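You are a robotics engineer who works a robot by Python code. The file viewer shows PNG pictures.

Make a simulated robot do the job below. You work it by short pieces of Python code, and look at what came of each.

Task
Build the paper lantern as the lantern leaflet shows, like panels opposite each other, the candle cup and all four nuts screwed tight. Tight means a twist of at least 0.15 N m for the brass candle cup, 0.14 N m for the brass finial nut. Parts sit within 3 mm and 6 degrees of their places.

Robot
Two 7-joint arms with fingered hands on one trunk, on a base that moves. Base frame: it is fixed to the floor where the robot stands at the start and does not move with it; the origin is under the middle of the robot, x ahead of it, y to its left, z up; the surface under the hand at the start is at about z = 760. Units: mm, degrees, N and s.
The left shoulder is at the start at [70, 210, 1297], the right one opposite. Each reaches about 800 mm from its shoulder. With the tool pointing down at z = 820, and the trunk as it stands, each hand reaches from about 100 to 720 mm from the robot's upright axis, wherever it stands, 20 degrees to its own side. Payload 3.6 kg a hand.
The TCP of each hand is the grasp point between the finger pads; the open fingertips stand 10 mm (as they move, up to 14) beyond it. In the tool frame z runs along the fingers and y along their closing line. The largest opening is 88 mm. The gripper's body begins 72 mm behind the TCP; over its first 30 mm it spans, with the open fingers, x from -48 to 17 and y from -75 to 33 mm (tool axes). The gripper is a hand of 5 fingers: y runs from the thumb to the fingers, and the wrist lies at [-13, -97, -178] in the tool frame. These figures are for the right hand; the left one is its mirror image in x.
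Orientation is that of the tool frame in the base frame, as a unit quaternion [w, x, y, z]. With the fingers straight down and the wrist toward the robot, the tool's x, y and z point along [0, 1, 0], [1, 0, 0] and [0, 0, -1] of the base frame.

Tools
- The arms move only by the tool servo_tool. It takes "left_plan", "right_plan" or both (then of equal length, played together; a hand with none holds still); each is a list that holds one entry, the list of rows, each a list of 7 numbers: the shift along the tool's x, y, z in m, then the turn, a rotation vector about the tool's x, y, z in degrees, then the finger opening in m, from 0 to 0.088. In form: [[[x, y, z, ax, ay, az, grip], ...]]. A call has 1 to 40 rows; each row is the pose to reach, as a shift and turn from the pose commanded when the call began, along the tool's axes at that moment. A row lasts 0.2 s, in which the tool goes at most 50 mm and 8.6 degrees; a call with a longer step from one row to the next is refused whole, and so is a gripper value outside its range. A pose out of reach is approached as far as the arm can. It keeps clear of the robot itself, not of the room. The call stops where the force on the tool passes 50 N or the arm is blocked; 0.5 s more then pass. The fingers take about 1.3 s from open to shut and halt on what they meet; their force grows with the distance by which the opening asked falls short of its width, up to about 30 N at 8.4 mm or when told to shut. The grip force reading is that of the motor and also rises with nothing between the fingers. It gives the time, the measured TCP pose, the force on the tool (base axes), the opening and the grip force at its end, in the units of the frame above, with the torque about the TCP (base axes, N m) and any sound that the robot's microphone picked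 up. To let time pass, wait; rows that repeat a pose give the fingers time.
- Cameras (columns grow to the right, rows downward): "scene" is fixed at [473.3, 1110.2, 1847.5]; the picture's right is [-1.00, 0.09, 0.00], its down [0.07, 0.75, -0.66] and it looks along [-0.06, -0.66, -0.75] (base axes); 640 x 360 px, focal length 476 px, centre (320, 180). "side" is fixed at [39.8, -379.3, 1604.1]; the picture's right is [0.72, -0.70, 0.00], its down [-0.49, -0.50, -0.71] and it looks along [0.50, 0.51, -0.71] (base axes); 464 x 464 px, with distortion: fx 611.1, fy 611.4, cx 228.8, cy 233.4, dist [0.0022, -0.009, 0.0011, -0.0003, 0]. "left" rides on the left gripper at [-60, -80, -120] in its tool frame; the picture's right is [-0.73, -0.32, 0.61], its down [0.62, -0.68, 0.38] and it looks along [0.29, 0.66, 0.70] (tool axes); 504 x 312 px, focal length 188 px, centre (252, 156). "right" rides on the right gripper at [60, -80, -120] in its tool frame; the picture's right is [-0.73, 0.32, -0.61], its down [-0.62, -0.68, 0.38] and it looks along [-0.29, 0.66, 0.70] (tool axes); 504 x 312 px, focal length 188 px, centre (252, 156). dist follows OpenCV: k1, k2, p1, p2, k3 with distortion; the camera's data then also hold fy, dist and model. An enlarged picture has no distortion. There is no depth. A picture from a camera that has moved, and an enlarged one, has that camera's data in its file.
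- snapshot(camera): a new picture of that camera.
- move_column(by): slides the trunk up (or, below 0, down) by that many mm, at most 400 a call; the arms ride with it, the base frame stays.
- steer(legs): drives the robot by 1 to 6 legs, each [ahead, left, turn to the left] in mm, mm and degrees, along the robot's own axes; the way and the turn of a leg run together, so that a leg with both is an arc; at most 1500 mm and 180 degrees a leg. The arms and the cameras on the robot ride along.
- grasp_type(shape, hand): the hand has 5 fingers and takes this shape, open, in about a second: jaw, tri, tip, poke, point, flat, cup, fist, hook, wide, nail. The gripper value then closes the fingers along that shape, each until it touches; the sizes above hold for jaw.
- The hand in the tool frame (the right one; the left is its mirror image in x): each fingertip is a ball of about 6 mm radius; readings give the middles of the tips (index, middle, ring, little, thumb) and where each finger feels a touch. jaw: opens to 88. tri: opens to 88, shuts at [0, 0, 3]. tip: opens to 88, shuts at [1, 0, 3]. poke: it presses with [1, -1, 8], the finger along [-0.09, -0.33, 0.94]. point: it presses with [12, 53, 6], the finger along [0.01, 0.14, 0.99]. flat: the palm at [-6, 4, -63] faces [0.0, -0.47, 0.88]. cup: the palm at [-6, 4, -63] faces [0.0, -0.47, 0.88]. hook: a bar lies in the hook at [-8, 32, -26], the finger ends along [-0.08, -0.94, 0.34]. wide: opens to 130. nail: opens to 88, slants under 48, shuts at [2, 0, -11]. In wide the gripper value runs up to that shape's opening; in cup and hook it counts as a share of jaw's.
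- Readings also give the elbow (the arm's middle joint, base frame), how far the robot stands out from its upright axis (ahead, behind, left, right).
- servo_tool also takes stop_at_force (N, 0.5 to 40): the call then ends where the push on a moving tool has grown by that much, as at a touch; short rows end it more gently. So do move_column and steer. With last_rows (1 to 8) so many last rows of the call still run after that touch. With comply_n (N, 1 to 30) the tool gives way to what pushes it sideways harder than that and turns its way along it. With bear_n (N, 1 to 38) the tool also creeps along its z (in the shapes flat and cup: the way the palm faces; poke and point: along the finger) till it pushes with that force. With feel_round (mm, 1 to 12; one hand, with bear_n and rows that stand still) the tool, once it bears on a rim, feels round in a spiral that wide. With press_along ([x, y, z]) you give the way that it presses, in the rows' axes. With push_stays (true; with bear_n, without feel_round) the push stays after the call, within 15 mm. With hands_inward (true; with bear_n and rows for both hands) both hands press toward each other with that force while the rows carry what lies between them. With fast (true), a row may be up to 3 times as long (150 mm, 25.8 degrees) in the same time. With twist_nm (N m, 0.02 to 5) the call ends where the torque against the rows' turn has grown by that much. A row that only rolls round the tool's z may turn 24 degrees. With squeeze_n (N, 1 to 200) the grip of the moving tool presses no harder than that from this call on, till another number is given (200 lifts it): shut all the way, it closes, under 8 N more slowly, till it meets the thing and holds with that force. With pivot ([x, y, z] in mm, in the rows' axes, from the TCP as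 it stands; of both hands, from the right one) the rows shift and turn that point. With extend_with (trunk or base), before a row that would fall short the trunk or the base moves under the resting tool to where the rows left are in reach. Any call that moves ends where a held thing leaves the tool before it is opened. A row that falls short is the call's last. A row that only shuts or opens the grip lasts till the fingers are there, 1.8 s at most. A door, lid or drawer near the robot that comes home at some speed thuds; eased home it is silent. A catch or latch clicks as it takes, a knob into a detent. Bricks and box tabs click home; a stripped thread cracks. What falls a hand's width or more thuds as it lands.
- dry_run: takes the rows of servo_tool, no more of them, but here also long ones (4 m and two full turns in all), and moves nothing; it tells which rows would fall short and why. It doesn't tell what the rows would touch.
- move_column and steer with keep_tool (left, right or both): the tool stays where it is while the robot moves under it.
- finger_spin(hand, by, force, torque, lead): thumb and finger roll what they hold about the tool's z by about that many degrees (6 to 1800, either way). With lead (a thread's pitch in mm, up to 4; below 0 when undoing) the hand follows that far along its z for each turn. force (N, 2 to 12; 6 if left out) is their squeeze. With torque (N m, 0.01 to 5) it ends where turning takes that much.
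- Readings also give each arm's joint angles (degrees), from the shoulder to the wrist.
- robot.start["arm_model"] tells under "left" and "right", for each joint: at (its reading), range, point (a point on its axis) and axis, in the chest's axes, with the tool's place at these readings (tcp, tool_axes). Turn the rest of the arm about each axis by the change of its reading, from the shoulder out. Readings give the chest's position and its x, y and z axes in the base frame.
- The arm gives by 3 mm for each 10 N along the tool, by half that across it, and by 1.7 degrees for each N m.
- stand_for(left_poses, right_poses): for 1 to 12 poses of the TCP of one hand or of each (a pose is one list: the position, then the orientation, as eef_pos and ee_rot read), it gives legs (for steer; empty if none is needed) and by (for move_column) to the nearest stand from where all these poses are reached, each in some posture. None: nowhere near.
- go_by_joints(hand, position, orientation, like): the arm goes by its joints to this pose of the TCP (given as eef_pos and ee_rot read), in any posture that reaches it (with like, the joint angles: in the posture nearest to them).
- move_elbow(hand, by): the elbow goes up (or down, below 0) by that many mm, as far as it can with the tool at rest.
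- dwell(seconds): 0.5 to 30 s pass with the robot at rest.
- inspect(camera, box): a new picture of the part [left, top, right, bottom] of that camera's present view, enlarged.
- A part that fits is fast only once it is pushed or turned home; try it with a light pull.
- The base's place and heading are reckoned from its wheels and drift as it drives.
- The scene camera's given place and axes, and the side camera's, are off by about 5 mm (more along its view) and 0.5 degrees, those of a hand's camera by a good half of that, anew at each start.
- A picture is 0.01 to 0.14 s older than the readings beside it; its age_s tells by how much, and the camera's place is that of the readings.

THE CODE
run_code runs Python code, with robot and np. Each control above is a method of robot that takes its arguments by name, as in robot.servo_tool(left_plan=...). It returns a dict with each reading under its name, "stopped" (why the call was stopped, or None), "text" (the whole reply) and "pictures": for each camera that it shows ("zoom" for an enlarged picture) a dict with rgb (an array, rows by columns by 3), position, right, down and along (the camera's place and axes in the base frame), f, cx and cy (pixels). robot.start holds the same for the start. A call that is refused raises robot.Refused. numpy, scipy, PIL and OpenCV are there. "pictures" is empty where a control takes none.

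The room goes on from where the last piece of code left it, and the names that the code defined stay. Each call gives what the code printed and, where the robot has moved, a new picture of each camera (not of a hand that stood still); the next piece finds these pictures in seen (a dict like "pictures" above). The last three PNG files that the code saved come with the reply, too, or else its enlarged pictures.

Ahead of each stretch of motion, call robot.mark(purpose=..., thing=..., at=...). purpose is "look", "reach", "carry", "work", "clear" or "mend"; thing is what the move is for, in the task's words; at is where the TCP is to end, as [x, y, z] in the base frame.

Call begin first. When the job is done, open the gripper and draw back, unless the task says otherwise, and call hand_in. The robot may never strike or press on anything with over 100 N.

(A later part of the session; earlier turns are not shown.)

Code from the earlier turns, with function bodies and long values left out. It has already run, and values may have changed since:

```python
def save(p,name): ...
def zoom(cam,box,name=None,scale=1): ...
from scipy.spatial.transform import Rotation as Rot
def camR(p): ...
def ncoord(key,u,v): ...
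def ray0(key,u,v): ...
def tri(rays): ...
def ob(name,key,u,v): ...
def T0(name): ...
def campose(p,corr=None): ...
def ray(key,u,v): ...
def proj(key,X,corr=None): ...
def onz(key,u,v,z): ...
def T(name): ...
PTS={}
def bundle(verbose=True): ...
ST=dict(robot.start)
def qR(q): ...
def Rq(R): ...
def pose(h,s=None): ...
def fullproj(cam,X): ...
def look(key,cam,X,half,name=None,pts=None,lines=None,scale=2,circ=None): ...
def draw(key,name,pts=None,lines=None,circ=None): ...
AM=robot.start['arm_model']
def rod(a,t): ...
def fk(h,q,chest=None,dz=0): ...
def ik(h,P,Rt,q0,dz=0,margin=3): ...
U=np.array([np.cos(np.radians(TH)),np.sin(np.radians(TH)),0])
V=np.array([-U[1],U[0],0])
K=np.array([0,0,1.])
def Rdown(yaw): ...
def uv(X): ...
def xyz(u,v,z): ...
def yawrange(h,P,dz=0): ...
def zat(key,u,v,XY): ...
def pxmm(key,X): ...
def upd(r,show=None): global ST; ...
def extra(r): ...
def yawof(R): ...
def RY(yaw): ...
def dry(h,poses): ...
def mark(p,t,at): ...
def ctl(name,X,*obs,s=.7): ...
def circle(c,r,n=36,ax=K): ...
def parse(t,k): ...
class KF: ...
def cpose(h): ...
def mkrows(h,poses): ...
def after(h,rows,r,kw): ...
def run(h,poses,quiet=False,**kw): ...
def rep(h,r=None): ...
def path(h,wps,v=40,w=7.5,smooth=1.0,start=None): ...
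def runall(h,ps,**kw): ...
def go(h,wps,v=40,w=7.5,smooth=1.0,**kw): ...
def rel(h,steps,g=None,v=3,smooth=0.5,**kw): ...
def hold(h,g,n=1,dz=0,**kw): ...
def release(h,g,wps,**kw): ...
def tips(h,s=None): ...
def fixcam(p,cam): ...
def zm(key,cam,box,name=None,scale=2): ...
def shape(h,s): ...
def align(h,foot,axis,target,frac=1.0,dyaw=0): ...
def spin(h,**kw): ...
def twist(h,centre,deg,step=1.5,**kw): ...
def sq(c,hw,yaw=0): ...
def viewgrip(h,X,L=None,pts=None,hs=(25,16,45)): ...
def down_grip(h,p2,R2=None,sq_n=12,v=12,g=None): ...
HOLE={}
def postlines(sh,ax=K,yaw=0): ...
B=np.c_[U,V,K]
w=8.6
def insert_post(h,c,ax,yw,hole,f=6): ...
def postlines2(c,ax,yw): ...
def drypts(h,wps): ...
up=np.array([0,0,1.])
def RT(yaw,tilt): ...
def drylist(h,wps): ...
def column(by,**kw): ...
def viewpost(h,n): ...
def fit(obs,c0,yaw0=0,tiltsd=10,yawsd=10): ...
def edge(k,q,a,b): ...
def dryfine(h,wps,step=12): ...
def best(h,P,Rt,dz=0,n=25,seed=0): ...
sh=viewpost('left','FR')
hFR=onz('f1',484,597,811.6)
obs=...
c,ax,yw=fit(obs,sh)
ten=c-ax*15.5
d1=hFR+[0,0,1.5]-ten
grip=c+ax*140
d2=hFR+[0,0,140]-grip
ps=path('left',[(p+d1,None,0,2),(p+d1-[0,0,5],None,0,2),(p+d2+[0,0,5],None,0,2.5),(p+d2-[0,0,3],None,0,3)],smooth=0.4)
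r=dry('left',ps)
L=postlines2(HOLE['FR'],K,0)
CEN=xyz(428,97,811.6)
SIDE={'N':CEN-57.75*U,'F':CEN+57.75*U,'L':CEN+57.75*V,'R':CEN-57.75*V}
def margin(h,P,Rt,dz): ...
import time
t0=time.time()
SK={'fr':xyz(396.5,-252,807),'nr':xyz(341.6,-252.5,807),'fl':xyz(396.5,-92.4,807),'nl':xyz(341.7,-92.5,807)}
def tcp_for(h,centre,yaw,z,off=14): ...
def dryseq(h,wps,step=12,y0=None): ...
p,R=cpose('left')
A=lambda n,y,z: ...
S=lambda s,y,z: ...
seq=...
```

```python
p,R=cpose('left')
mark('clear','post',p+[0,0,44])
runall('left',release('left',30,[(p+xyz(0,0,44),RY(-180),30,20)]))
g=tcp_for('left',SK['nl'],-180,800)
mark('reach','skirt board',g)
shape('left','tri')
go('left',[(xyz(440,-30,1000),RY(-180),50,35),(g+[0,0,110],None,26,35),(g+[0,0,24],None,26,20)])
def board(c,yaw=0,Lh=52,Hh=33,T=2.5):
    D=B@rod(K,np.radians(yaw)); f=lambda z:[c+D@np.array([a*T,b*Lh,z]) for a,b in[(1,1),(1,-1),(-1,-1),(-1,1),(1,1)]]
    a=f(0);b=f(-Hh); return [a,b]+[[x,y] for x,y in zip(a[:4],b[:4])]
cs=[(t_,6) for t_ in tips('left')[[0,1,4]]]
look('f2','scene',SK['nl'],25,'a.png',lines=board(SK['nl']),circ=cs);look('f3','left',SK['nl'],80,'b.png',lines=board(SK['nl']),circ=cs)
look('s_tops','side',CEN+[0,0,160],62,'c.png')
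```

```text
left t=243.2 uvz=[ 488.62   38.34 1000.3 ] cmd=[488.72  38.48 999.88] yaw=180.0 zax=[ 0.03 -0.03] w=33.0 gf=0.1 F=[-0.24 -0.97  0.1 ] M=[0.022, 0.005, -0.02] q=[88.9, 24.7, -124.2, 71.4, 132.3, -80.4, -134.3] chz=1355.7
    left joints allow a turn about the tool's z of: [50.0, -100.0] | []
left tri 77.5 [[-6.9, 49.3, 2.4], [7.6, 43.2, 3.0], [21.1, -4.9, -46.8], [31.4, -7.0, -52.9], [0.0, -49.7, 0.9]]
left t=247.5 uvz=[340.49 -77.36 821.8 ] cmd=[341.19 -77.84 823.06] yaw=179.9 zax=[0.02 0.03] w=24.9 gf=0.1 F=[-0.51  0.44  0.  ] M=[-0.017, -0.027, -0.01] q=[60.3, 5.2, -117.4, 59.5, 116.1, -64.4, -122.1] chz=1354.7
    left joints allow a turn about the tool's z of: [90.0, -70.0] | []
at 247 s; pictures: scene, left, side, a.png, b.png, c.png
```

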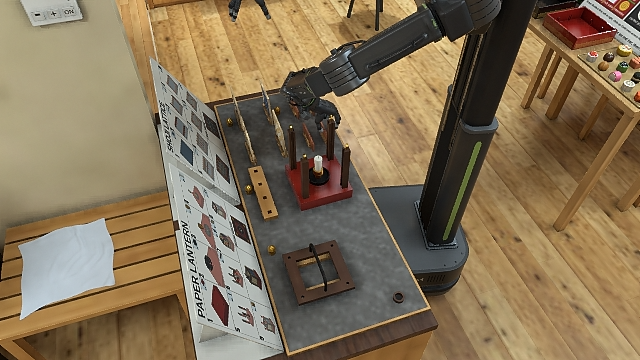

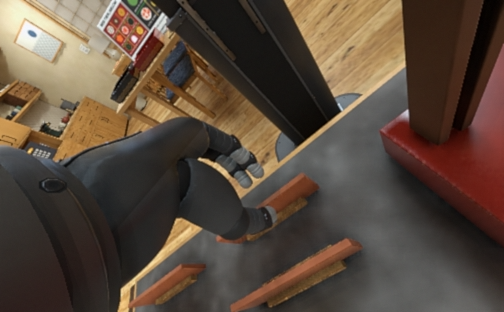

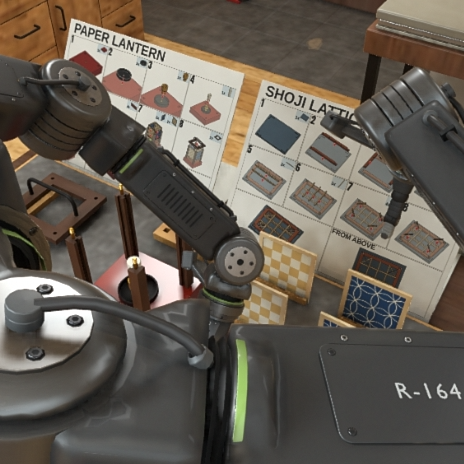

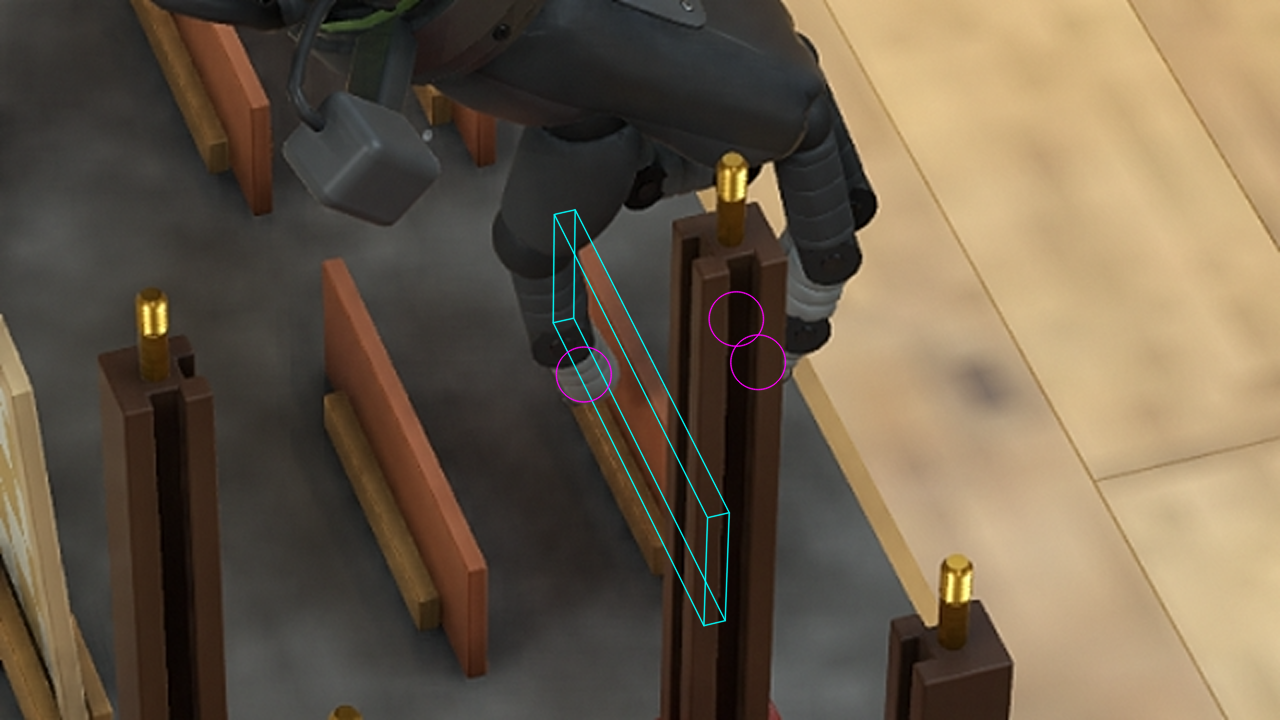

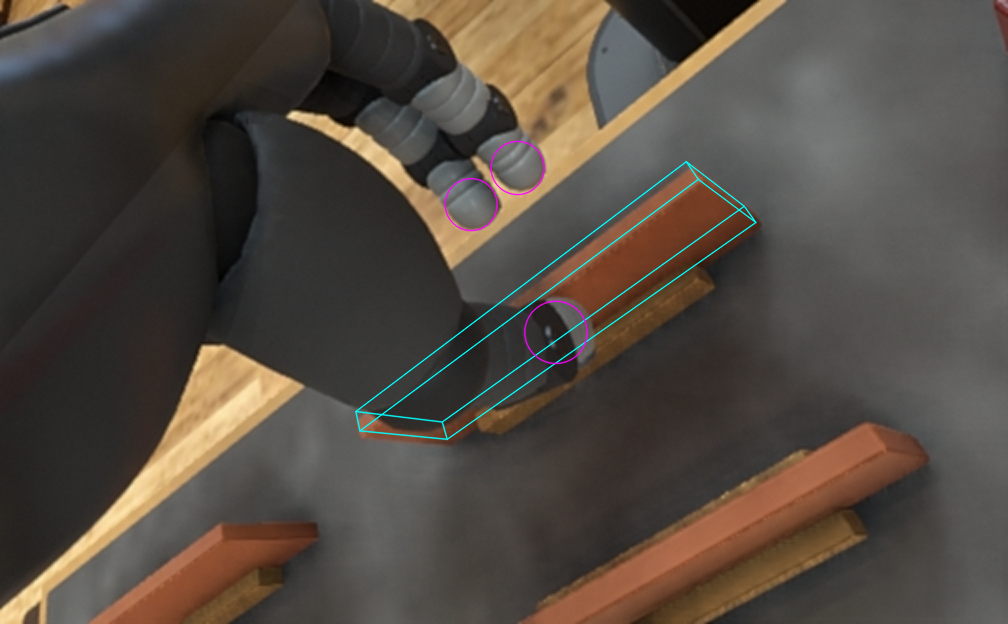

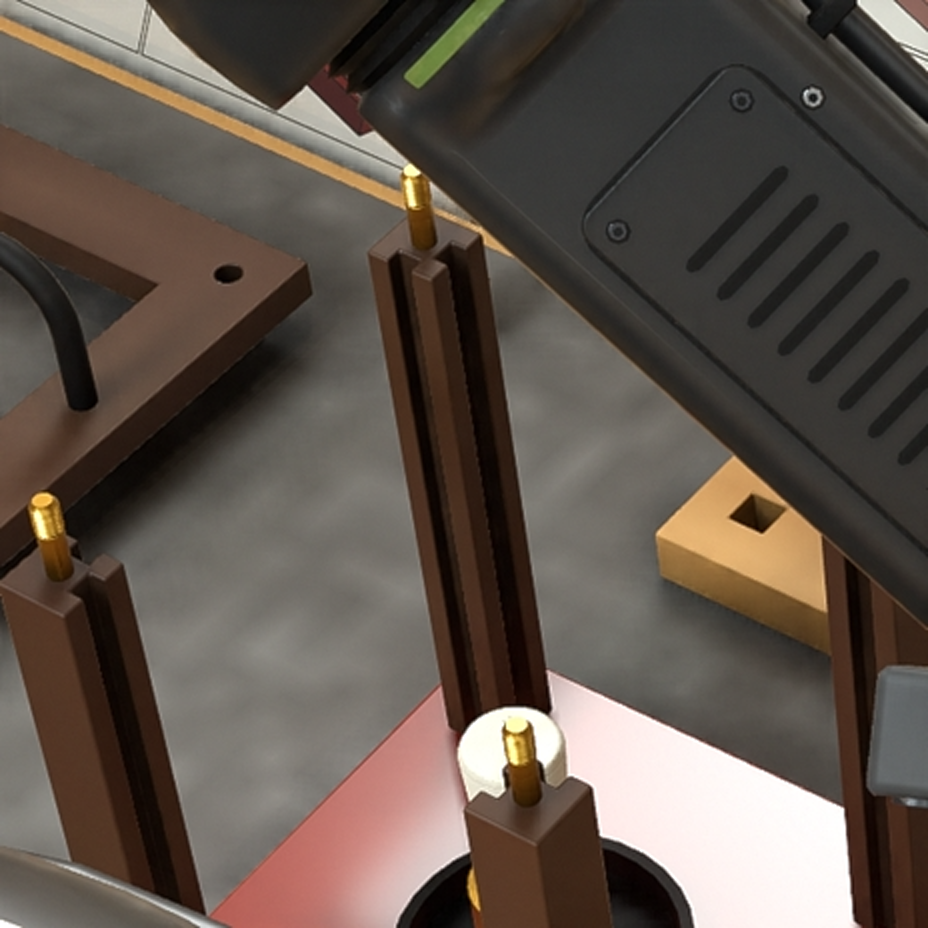

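```python
look('c_tops','scene',CEN+[0,0,160],30,'a.png')
p,R=cpose('left')
down_grip('left',p+xyz(1.2,-0.5,-23),sq_n=10,v=10)
look('f3','left',SK['nl'],80,'b.png',lines=board(SK['nl']))
```

```text
left t=250.2 uvz=[342.16 -77.67 800.  ] cmd=[342.3  -78.15 800.06] yaw=179.9 zax=[0.01 0.  ] w=0.0 gf=10.0 F=[-1.11 -0.34  0.5 ] M=[0.053, 0.007, 0.0] q=[56.6, 2.5, -116.6, 51.6, 115.9, -65.4, -126.2] chz=1354.7
    left joints allow a turn about the tool's z of: [80.0, -80.0] | ['left_touch: [[-6.8, 1.1, 4.2], [6.4, 0.6, 2.9], -, -, [0.7, -3.7, 3.0]]']
    tips [-7.1, 4.3, 3.6] [6.9, 4.5, 2.7] [0.0, -7.8, 3.4]
at 250 s; pictures: scene, left, side, a.png, b.png
```

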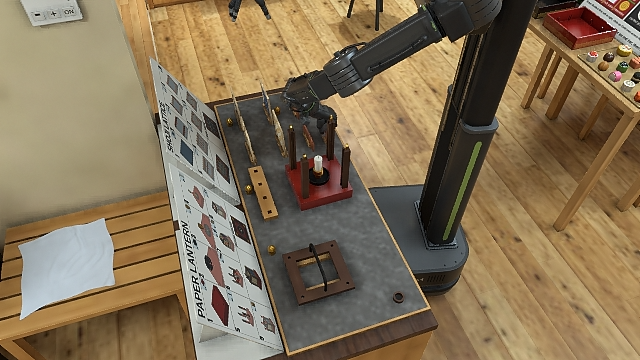

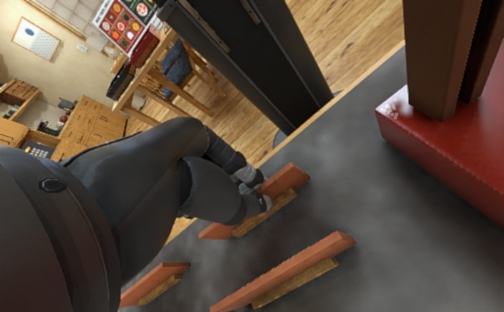

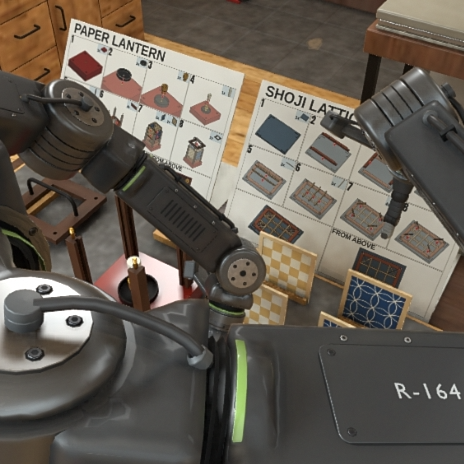

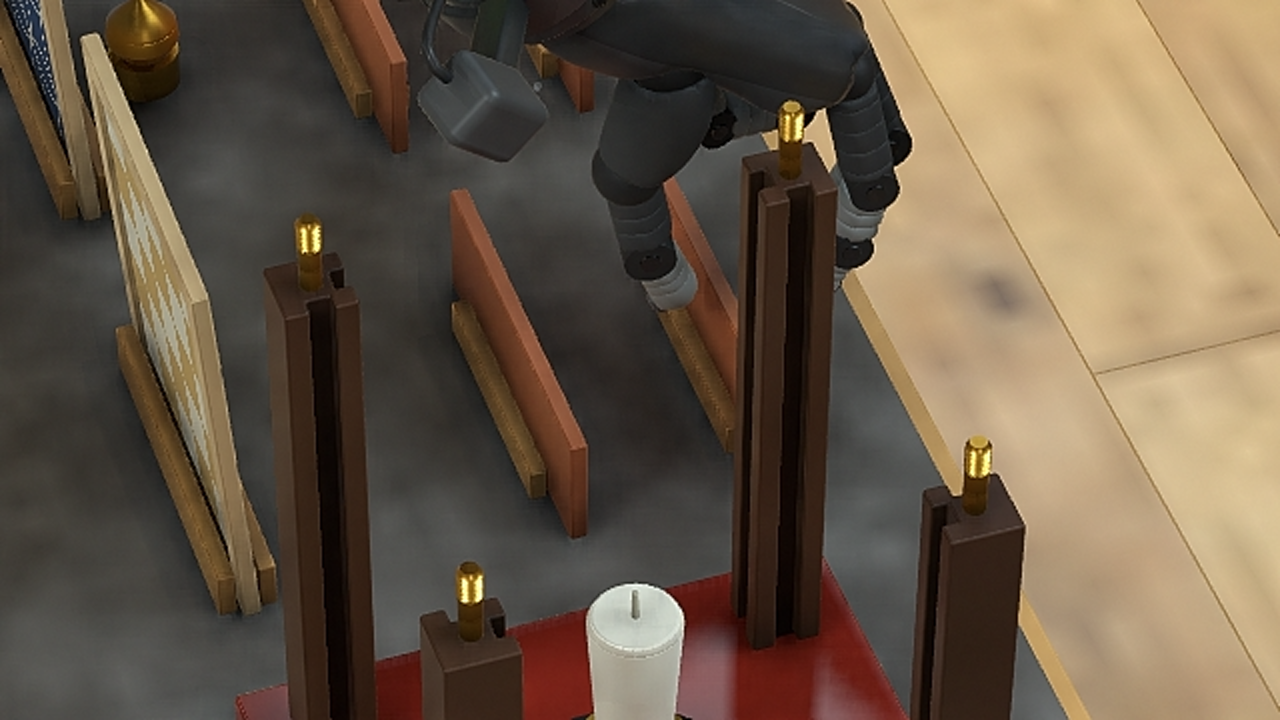

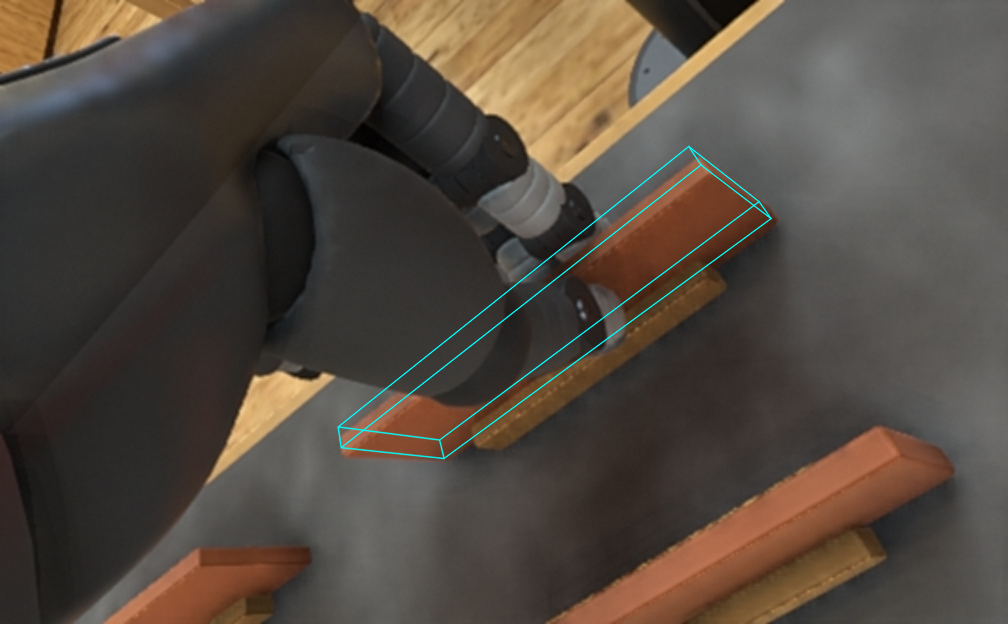

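```python
TOP={}
for n,a,b in [('FL',(470,568),(412,171)),('NL',(979,442),(43,500)),('NR',(792,107),(517,725))]:
    X,e=tri([ray('c_tops',*a),ray('s_tops',*b)]);TOP[n]=X;print(n,uv(X),e)
ZT=np.mean([TOP[n][2] for n in TOP]);TOP['FR']=onz('c_tops',308,221,ZT);print(uv(TOP['FR']),ZT)
ZW=ZT-19.8
ENDS={'F':('FR','FL'),'N':('NR','NL'),'L':('NL','FL'),'R':('NR','FR')}
def mouth(s):
    a,b=[TOP[n] for n in ENDS[s]]; c=(a+b)/2; c[2]=ZW; d=uv(b-a)
    return c,(np.degrees(np.arctan2(-d[0],d[1])) if s in 'FN' else np.degrees(np.arctan2(d[1],d[0]))),np.linalg.norm(d[:2])
for s in ENDS: m=mouth(s);print(s,uv(m[0]),m[1:])
p,R=cpose('left'); BOFF=np.array([14.3,-1.5,26.0])
m=mouth('F'); Rt=RY(-180+m[1]); tg=m[0]+[0,0,6]-Rt@BOFF
mark('carry','skirt board',tg-[0,0,153])
ps=path('left',[(p+[0,0,20],None,0,10),(p+xyz(15,0,130),None,0,35),(xyz(430,-20,1022),None,0),(tg+[0,0,32],Rt,0,35),(tg+[0,0,20],None,0,10)]);dry('left',ps)
runall('left',ps)
def viewboard(h,s,Hh=33,hs=(42,24)):
    p,R=cpose(h); c=p+R@BOFF; y=yawof(R)
    L=board(c+[0,0,Hh],y,Hh=Hh); X=mouth(s)[0]+[0,0,15]
    look('f1','side',X,hs[0]+10,'a.png',lines=L,pts=list(TOP.values()));look('f2','scene',X,hs[1],'b.png',lines=L,pts=list(TOP.values()));look('f3',h,X,90,'c.png',lines=L,pts=list(TOP.values())); return c
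c0=viewboard('left','F')
```

```text
FL [485.39 155.   980.54] [0.15, 0.15]
NL [369.85 153.18 980.79] [0.01, 0.01]
NR [371.44  37.86 980.92] [0.05, 0.05]
[487.27  40.23 980.75] 980.7490181671398
F [486.33  97.61 960.95] (np.float64(0.9409463172245587), np.float64(114.77884479633956))
N [370.64  95.52 960.95] (np.float64(0.7901253846363129), np.float64(115.33201939624811))
L [427.62 154.09 960.95] (np.float64(0.8997758593716998), np.float64(115.55409738078694))
R [429.35  39.05 960.95] (np.float64(1.1732495955618234), np.float64(115.85861047009219))
dry 16 : every row is in reach | left fingertips at the last pose, as now bent (base frame): [[437.0, 230.0, 1009.0], [439.0, 217.0, 1010.0], [454.0, 206.0, 1062.0], [457.0, 197.0, 1067.0], [450.0, 227.0, 1010.0]]
left t=254.5 uvz=[ 483.86  112.77 1011.9 ] cmd=[ 484.22  112.36 1012.46] yaw=-179.0 zax=[ 0.05 -0.05] w=0.0 gf=9.4 F=[0.41 0.   0.  ] M=[0.022, 0.005, -0.02] q=[92.1, 36.6, -126.2, 80.4, 128.7, -80.4, -136.3] chz=1359.5
    left joints allow a turn about the tool's z of: [60.0, -100.0] | ['left_touch: [[-7.2, 0.0, 3.9], [8.0, 2.2, 3.1], -, -, [-0.1, -4.0, 3.3]]']
at 254 s; pictures: scene, left, side, a.png, b.png, c.png
```

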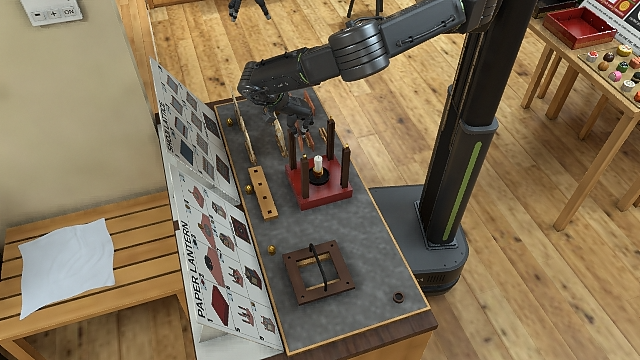

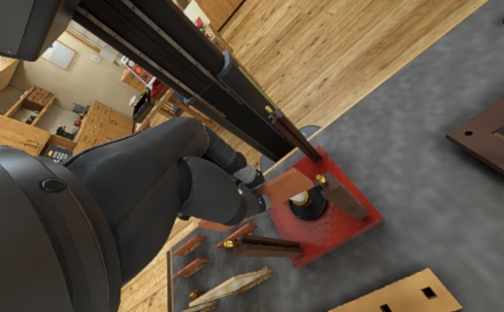

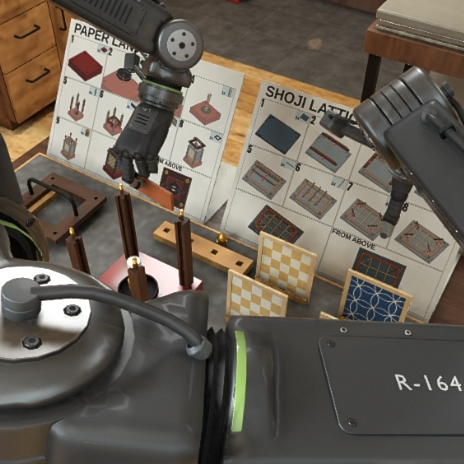

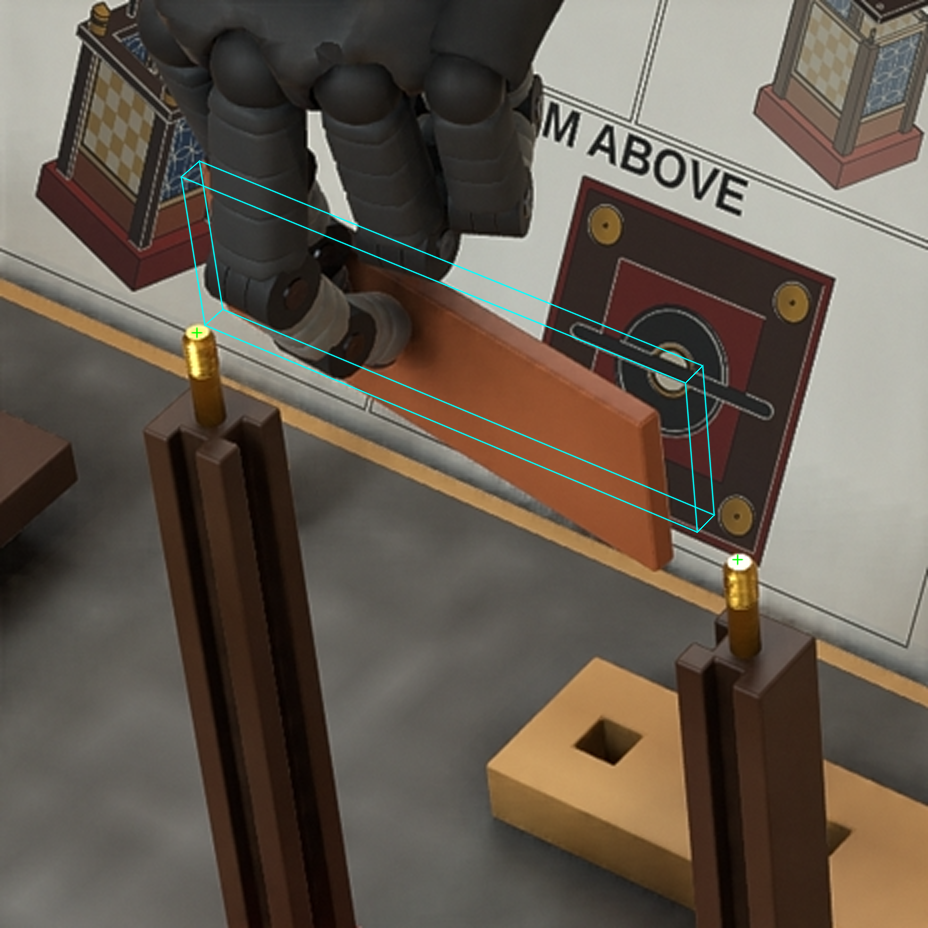

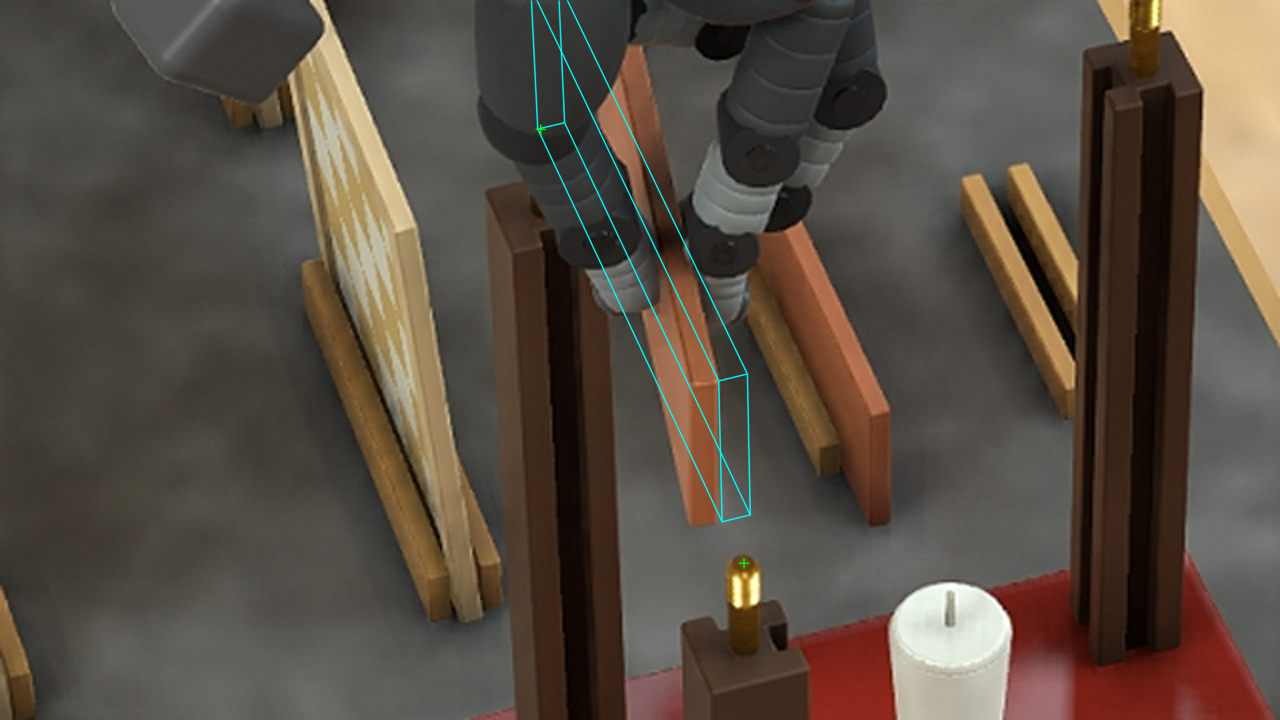

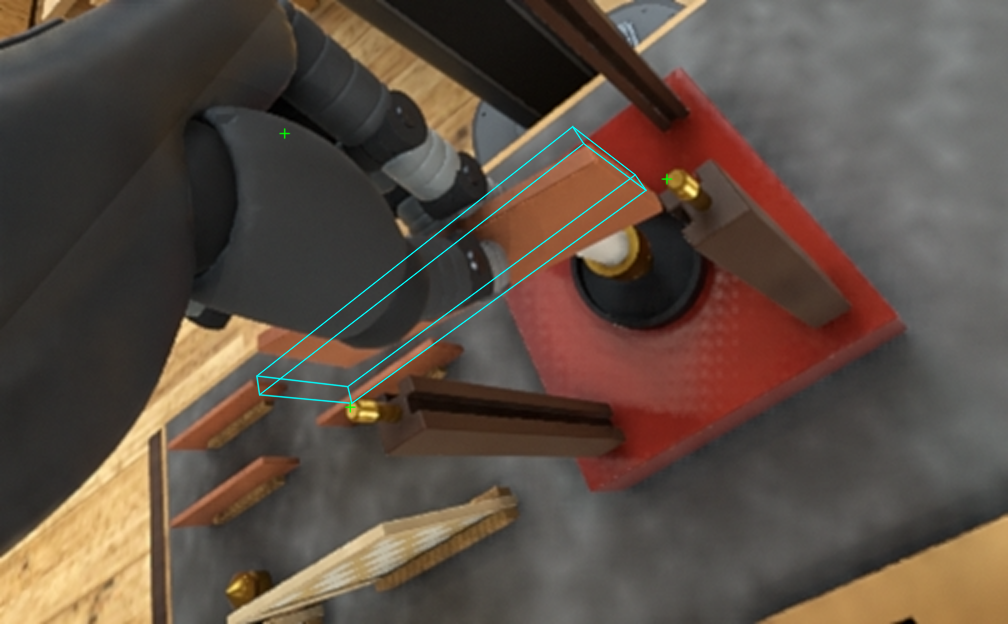

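```python
Lh,Tt_,Hb=52,2.5,33
obs=[('f1',(641,425),(-Tt_,-Lh,Hb)),('f1',(657,411),(Tt_,-Lh,Hb)),('f1',(655,571),(-Tt_,-Lh,0)),('f1',(672,558),(Tt_,-Lh,0)),
     ('f2',(692,386),(Tt_,Lh,Hb)),('f2',(718,380),(-Tt_,Lh,Hb)),('f2',(691,525),(Tt_,Lh,0)),('f2',(716,522),(-Tt_,Lh,0)),('f2',(641,45),(-Tt_,-Lh,Hb)),
     ('f1',(380,404),(-Tt_,-Lh,0),(-Tt_,Lh,0))]
c,ax,yw=fit(obs,c0)
m=mouth('F')
p2,R2=align('left',c,ax,m[0]+[0,0,4],1.0,m[1]-yw);print(uv(p2),yawof(R2),np.degrees(uv(R2[:,2])[:2]))
dry('left',path('left',[(p2+[0,0,18],R2,0,5),(p2,None,0,5),(p2-[0,0,153],None,0,20)],w=4))
```

```text
fit [486.71 104.37 984.68] lean [-4.75 -5.5 ] yaw -6.9 sd [0.16 0.24 0.14 0.21 0.36 0.13] res [2.6 1.9 1.9 1.7 1.  1.  2.1 2.1 6.4 1.5]
[484.66 108.1  991.95] -171.41459591194342 [-3.88 -6.12]
dry 16 : every row is in reach | left fingertips at the last pose, as now bent (base frame): [[438.0, 225.0, 835.0], [441.0, 212.0, 837.0], [458.0, 210.0, 895.0], [463.0, 201.0, 900.0], [451.0, 223.0, 836.0]]
at 254 s; pictures: scene, side
```

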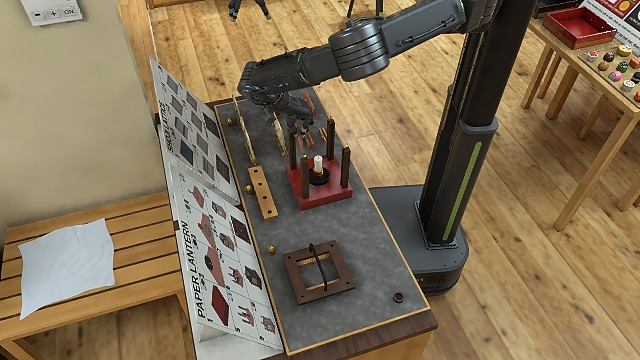

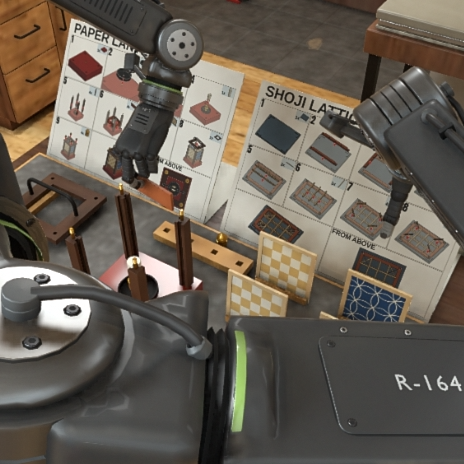

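```python
obs=[o for o in obs if o[1]!=(641,45)]
c,ax,yw=fit(obs,c0)
def board2(c,ax,yw,Hh=33,Lh=52,T=2.5):
    D=Rot.from_rotvec(np.cross(K,ax)).as_matrix()@B@rod(K,np.radians(yw)); f=lambda z:[c+D@np.array([a*T,b*Lh,z]) for a,b in[(1,1),(1,-1),(-1,-1),(-1,1),(1,1)]]
    a=f(0);b=f(Hh); return [a,b]+[[x,y] for x,y in zip(a[:4],b[:4])]
L=board2(c,ax,yw);draw('f1','a.png',lines=L);draw('f2','b.png',lines=L);draw('f3','c.png',lines=L)
```

```text
fit [483.01  97.99 986.04] lean [-1.28 -0.01] yaw -8.4 sd [0.2  0.48 0.16 0.4  0.39 0.2 ] res [0.5 0.4 0.3 0.5 0.5 0.3 0.3 0.5 0. ]
at 254 s; pictures: a.png, b.png, c.png
```

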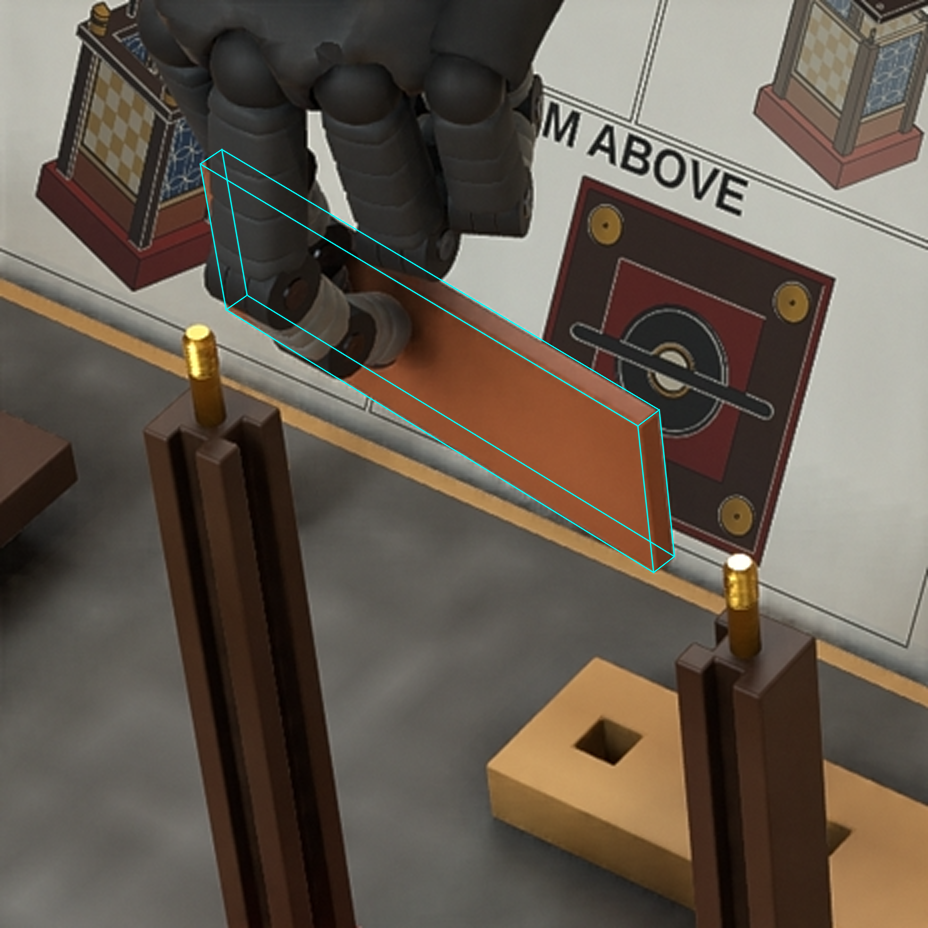

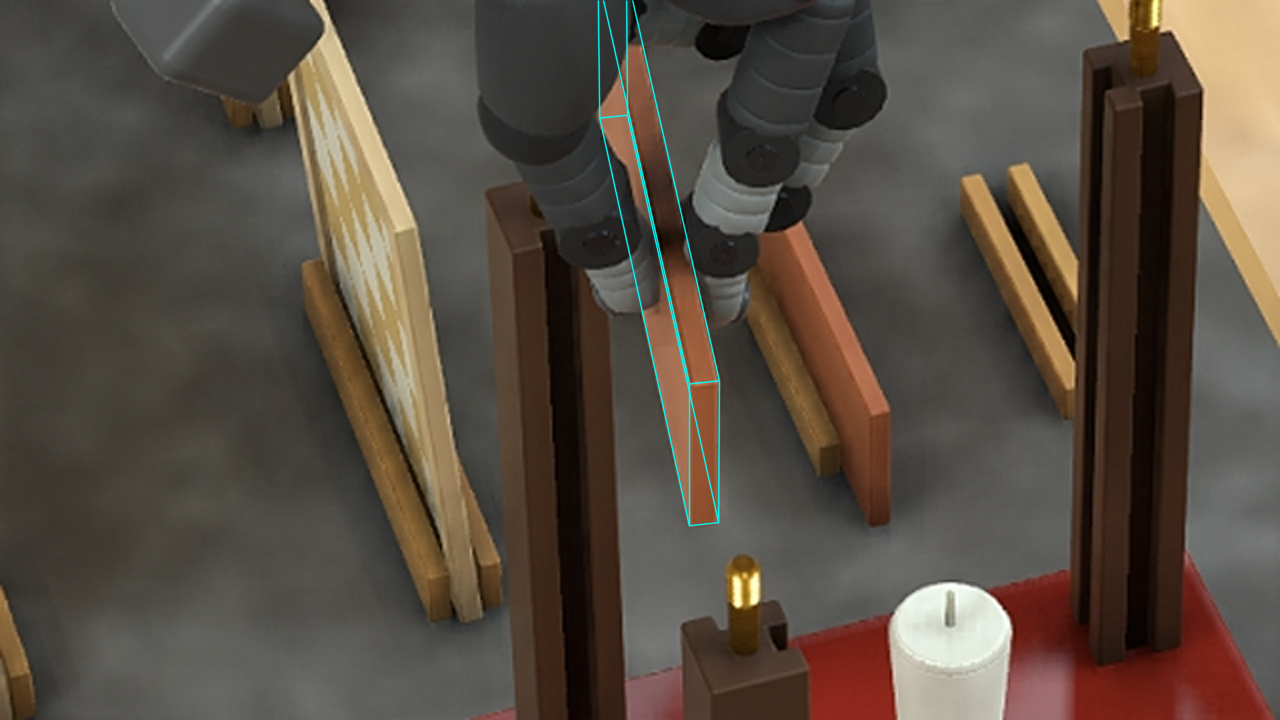

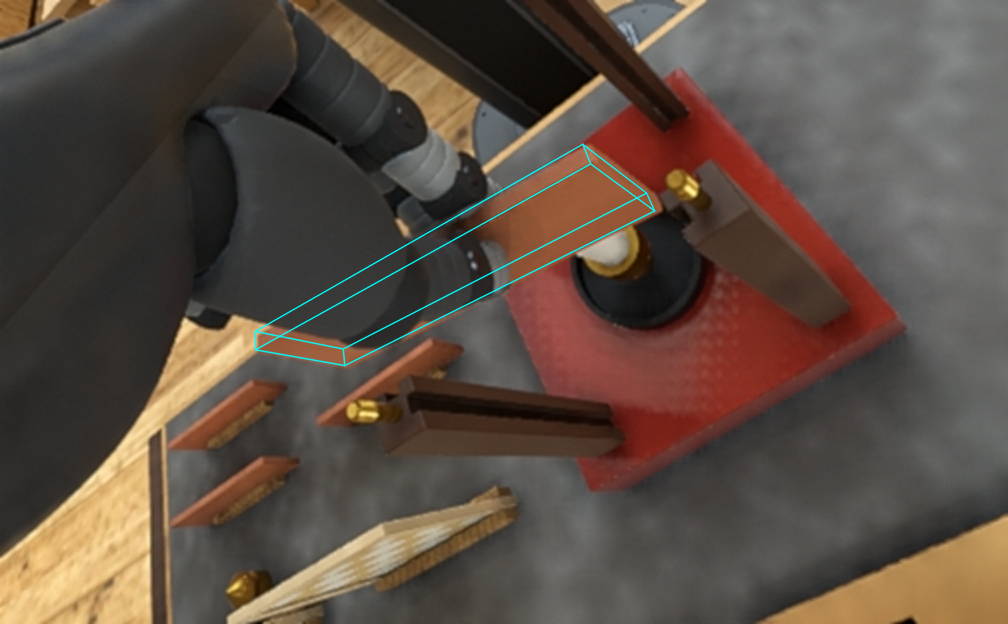

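```python
def to_mouth(h,s,c,ax,yw,gap=4,base=0):
    m=mouth(s); p2,R2=align(h,c,ax,m[0]+[0,0,gap],1.0,m[1]+base-yw); p,R=cpose(h)
    zmid=max(p2[2],p[2]-3)
    return go(h,[(np.r_[p2[:2],zmid],R2,0,5),(p2,None,0,7)],w=4,smooth=0.6)
to_mouth('left','F',c,ax,yw)
def viewmouth(h,s,Hh=33,gap=4,base=0,c=None):
    m=mouth(s); c=m[0]+[0,0,gap]; L=board2(c,K,m[1]+base,Hh)
    look('f1','side',m[0]+[0,0,12],48,'a.png',lines=L,pts=list(TOP.values()));look('f2','scene',m[0]+[0,0,12],22,'b.png',lines=L,pts=list(TOP.values()));look('f3',h,m[0],90,'c.png',lines=L,pts=list(TOP.values())); return c
c0=viewmouth('left','F')
```

```text
left t=256.2 uvz=[484.71 111.63 992.4 ] cmd=[485.43 111.94 991.69] yaw=-169.7 zax=[-1.25 -0.21] w=0.0 gf=10.2 F=[-0.    0.41  0.1 ] M=[0.0, 0.0, 0.0] q=[87.7, 37.2, -124.3, 76.3, 131.3, -78.0, -132.6] chz=1359.5
    left joints allow a turn about the tool's z of: [60.0, -90.0] | ['left_touch: [[-7.6, 0.1, 3.6], [7.9, 2.2, 3.4], -, -, [-0.1, -3.9, 3.1]]']
at 256 s; pictures: scene, left, side, a.png, b.png, c.png
```

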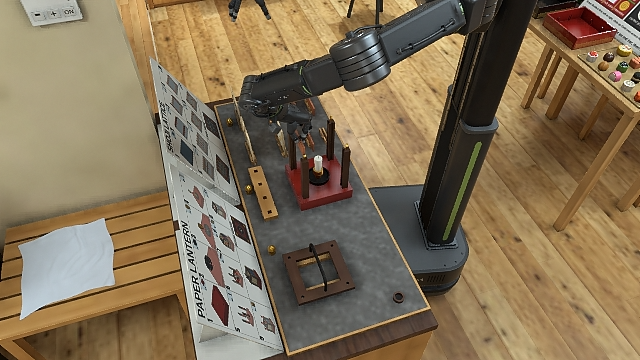

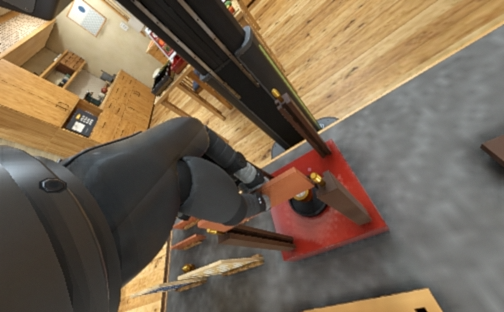

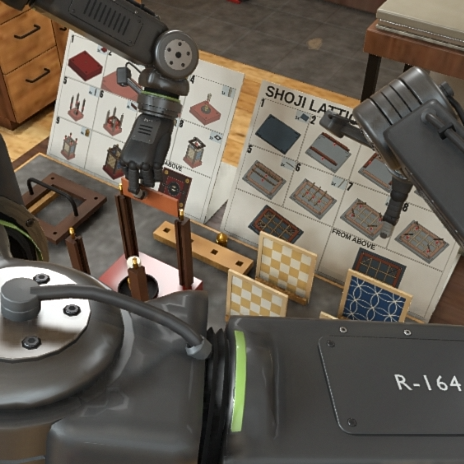

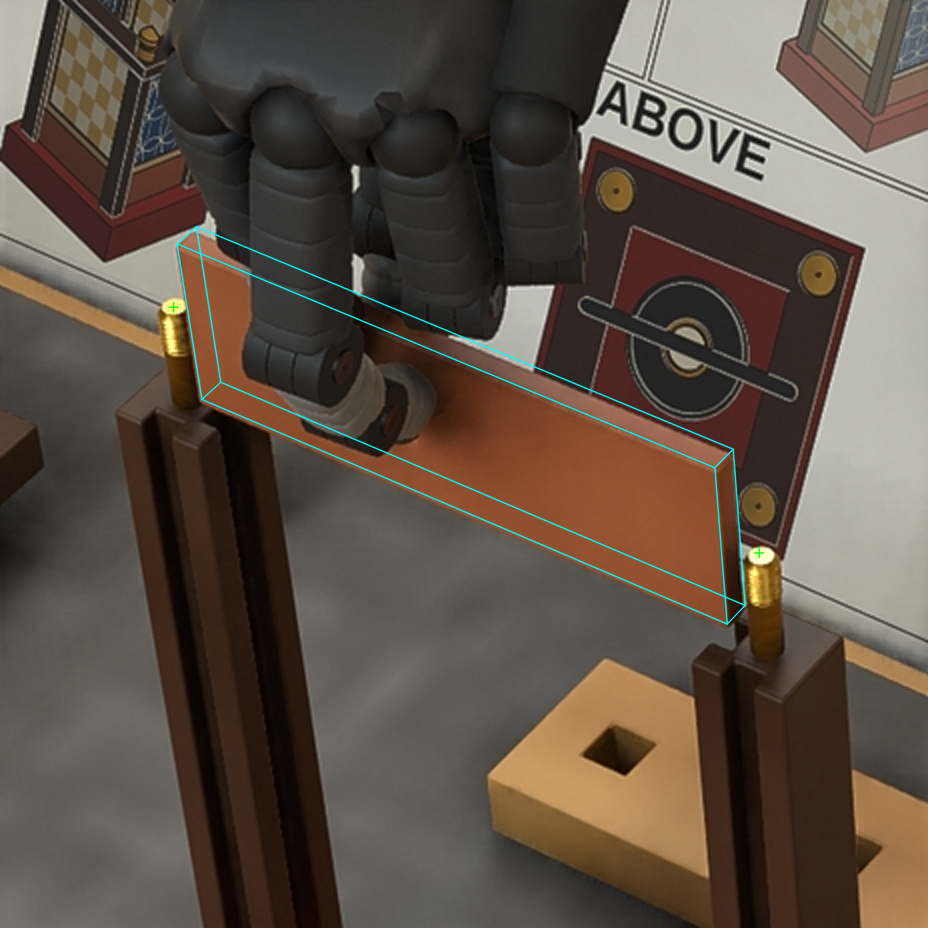

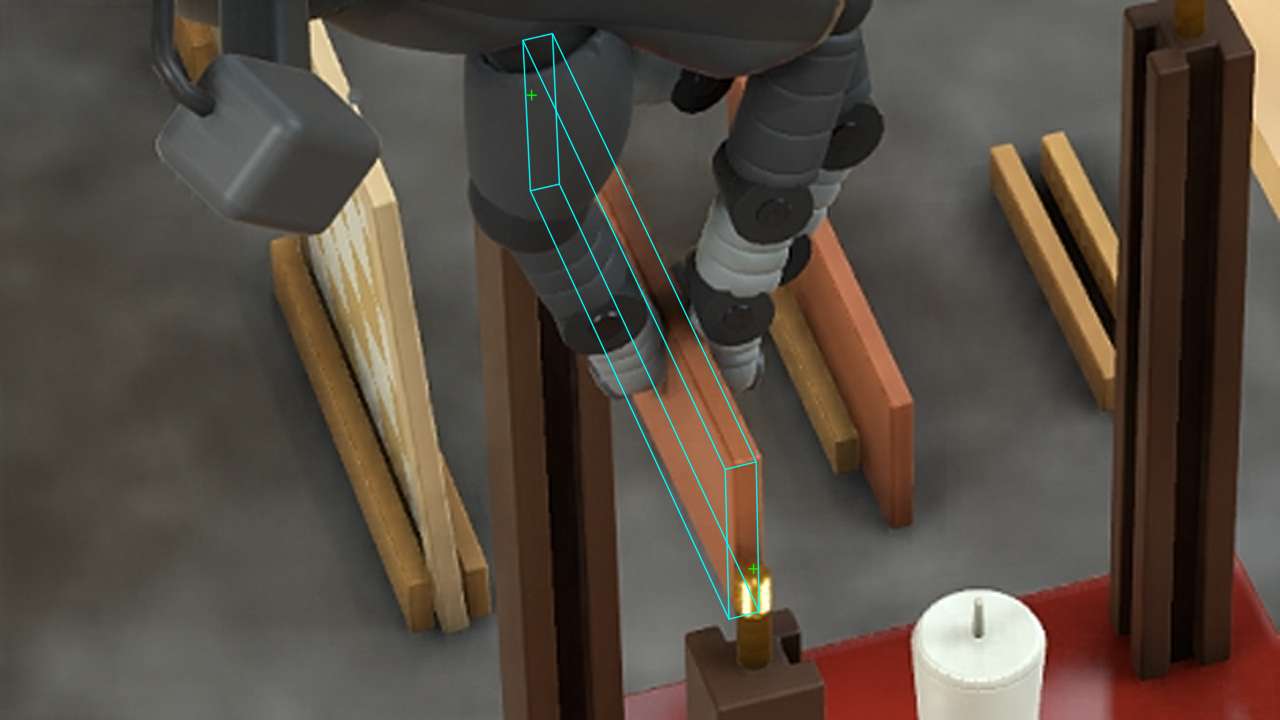

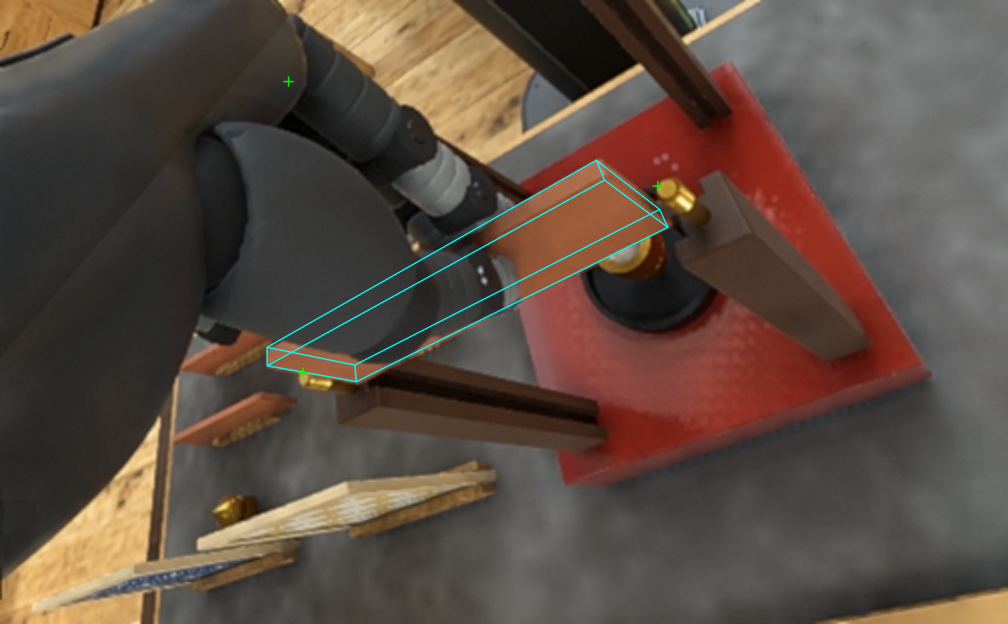

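```python
r=rel('left',[(0.6,0.5,-1.5,1.2),(0.6,0.5,-15,2)],stop_at_force=2.5,smooth=0.4)
c0=viewmouth('left','F',gap=-11)
```

```text
left t=258.4 uvz=[483.77 111.14 976.6 ] cmd=[485.47 112.14 976.68] yaw=-169.7 zax=[-1.3  -0.22] w=0.0 gf=10.1 F=[-0.8  0.1  0.7] M=[-0.022, -0.005, -0.01] q=[87.0, 35.8, -126.1, 74.3, 132.6, -76.7, -134.4] chz=1356.7
    left joints allow a turn about the tool's z of: [60.0, -90.0] | ['left_touch: [[-5.8, 0.3, 4.0], [7.7, 2.1, 2.2], -, -, [-0.6, -4.4, 3.2]]']
at 258 s; pictures: scene, left, side, a.png, b.png, c.png
```

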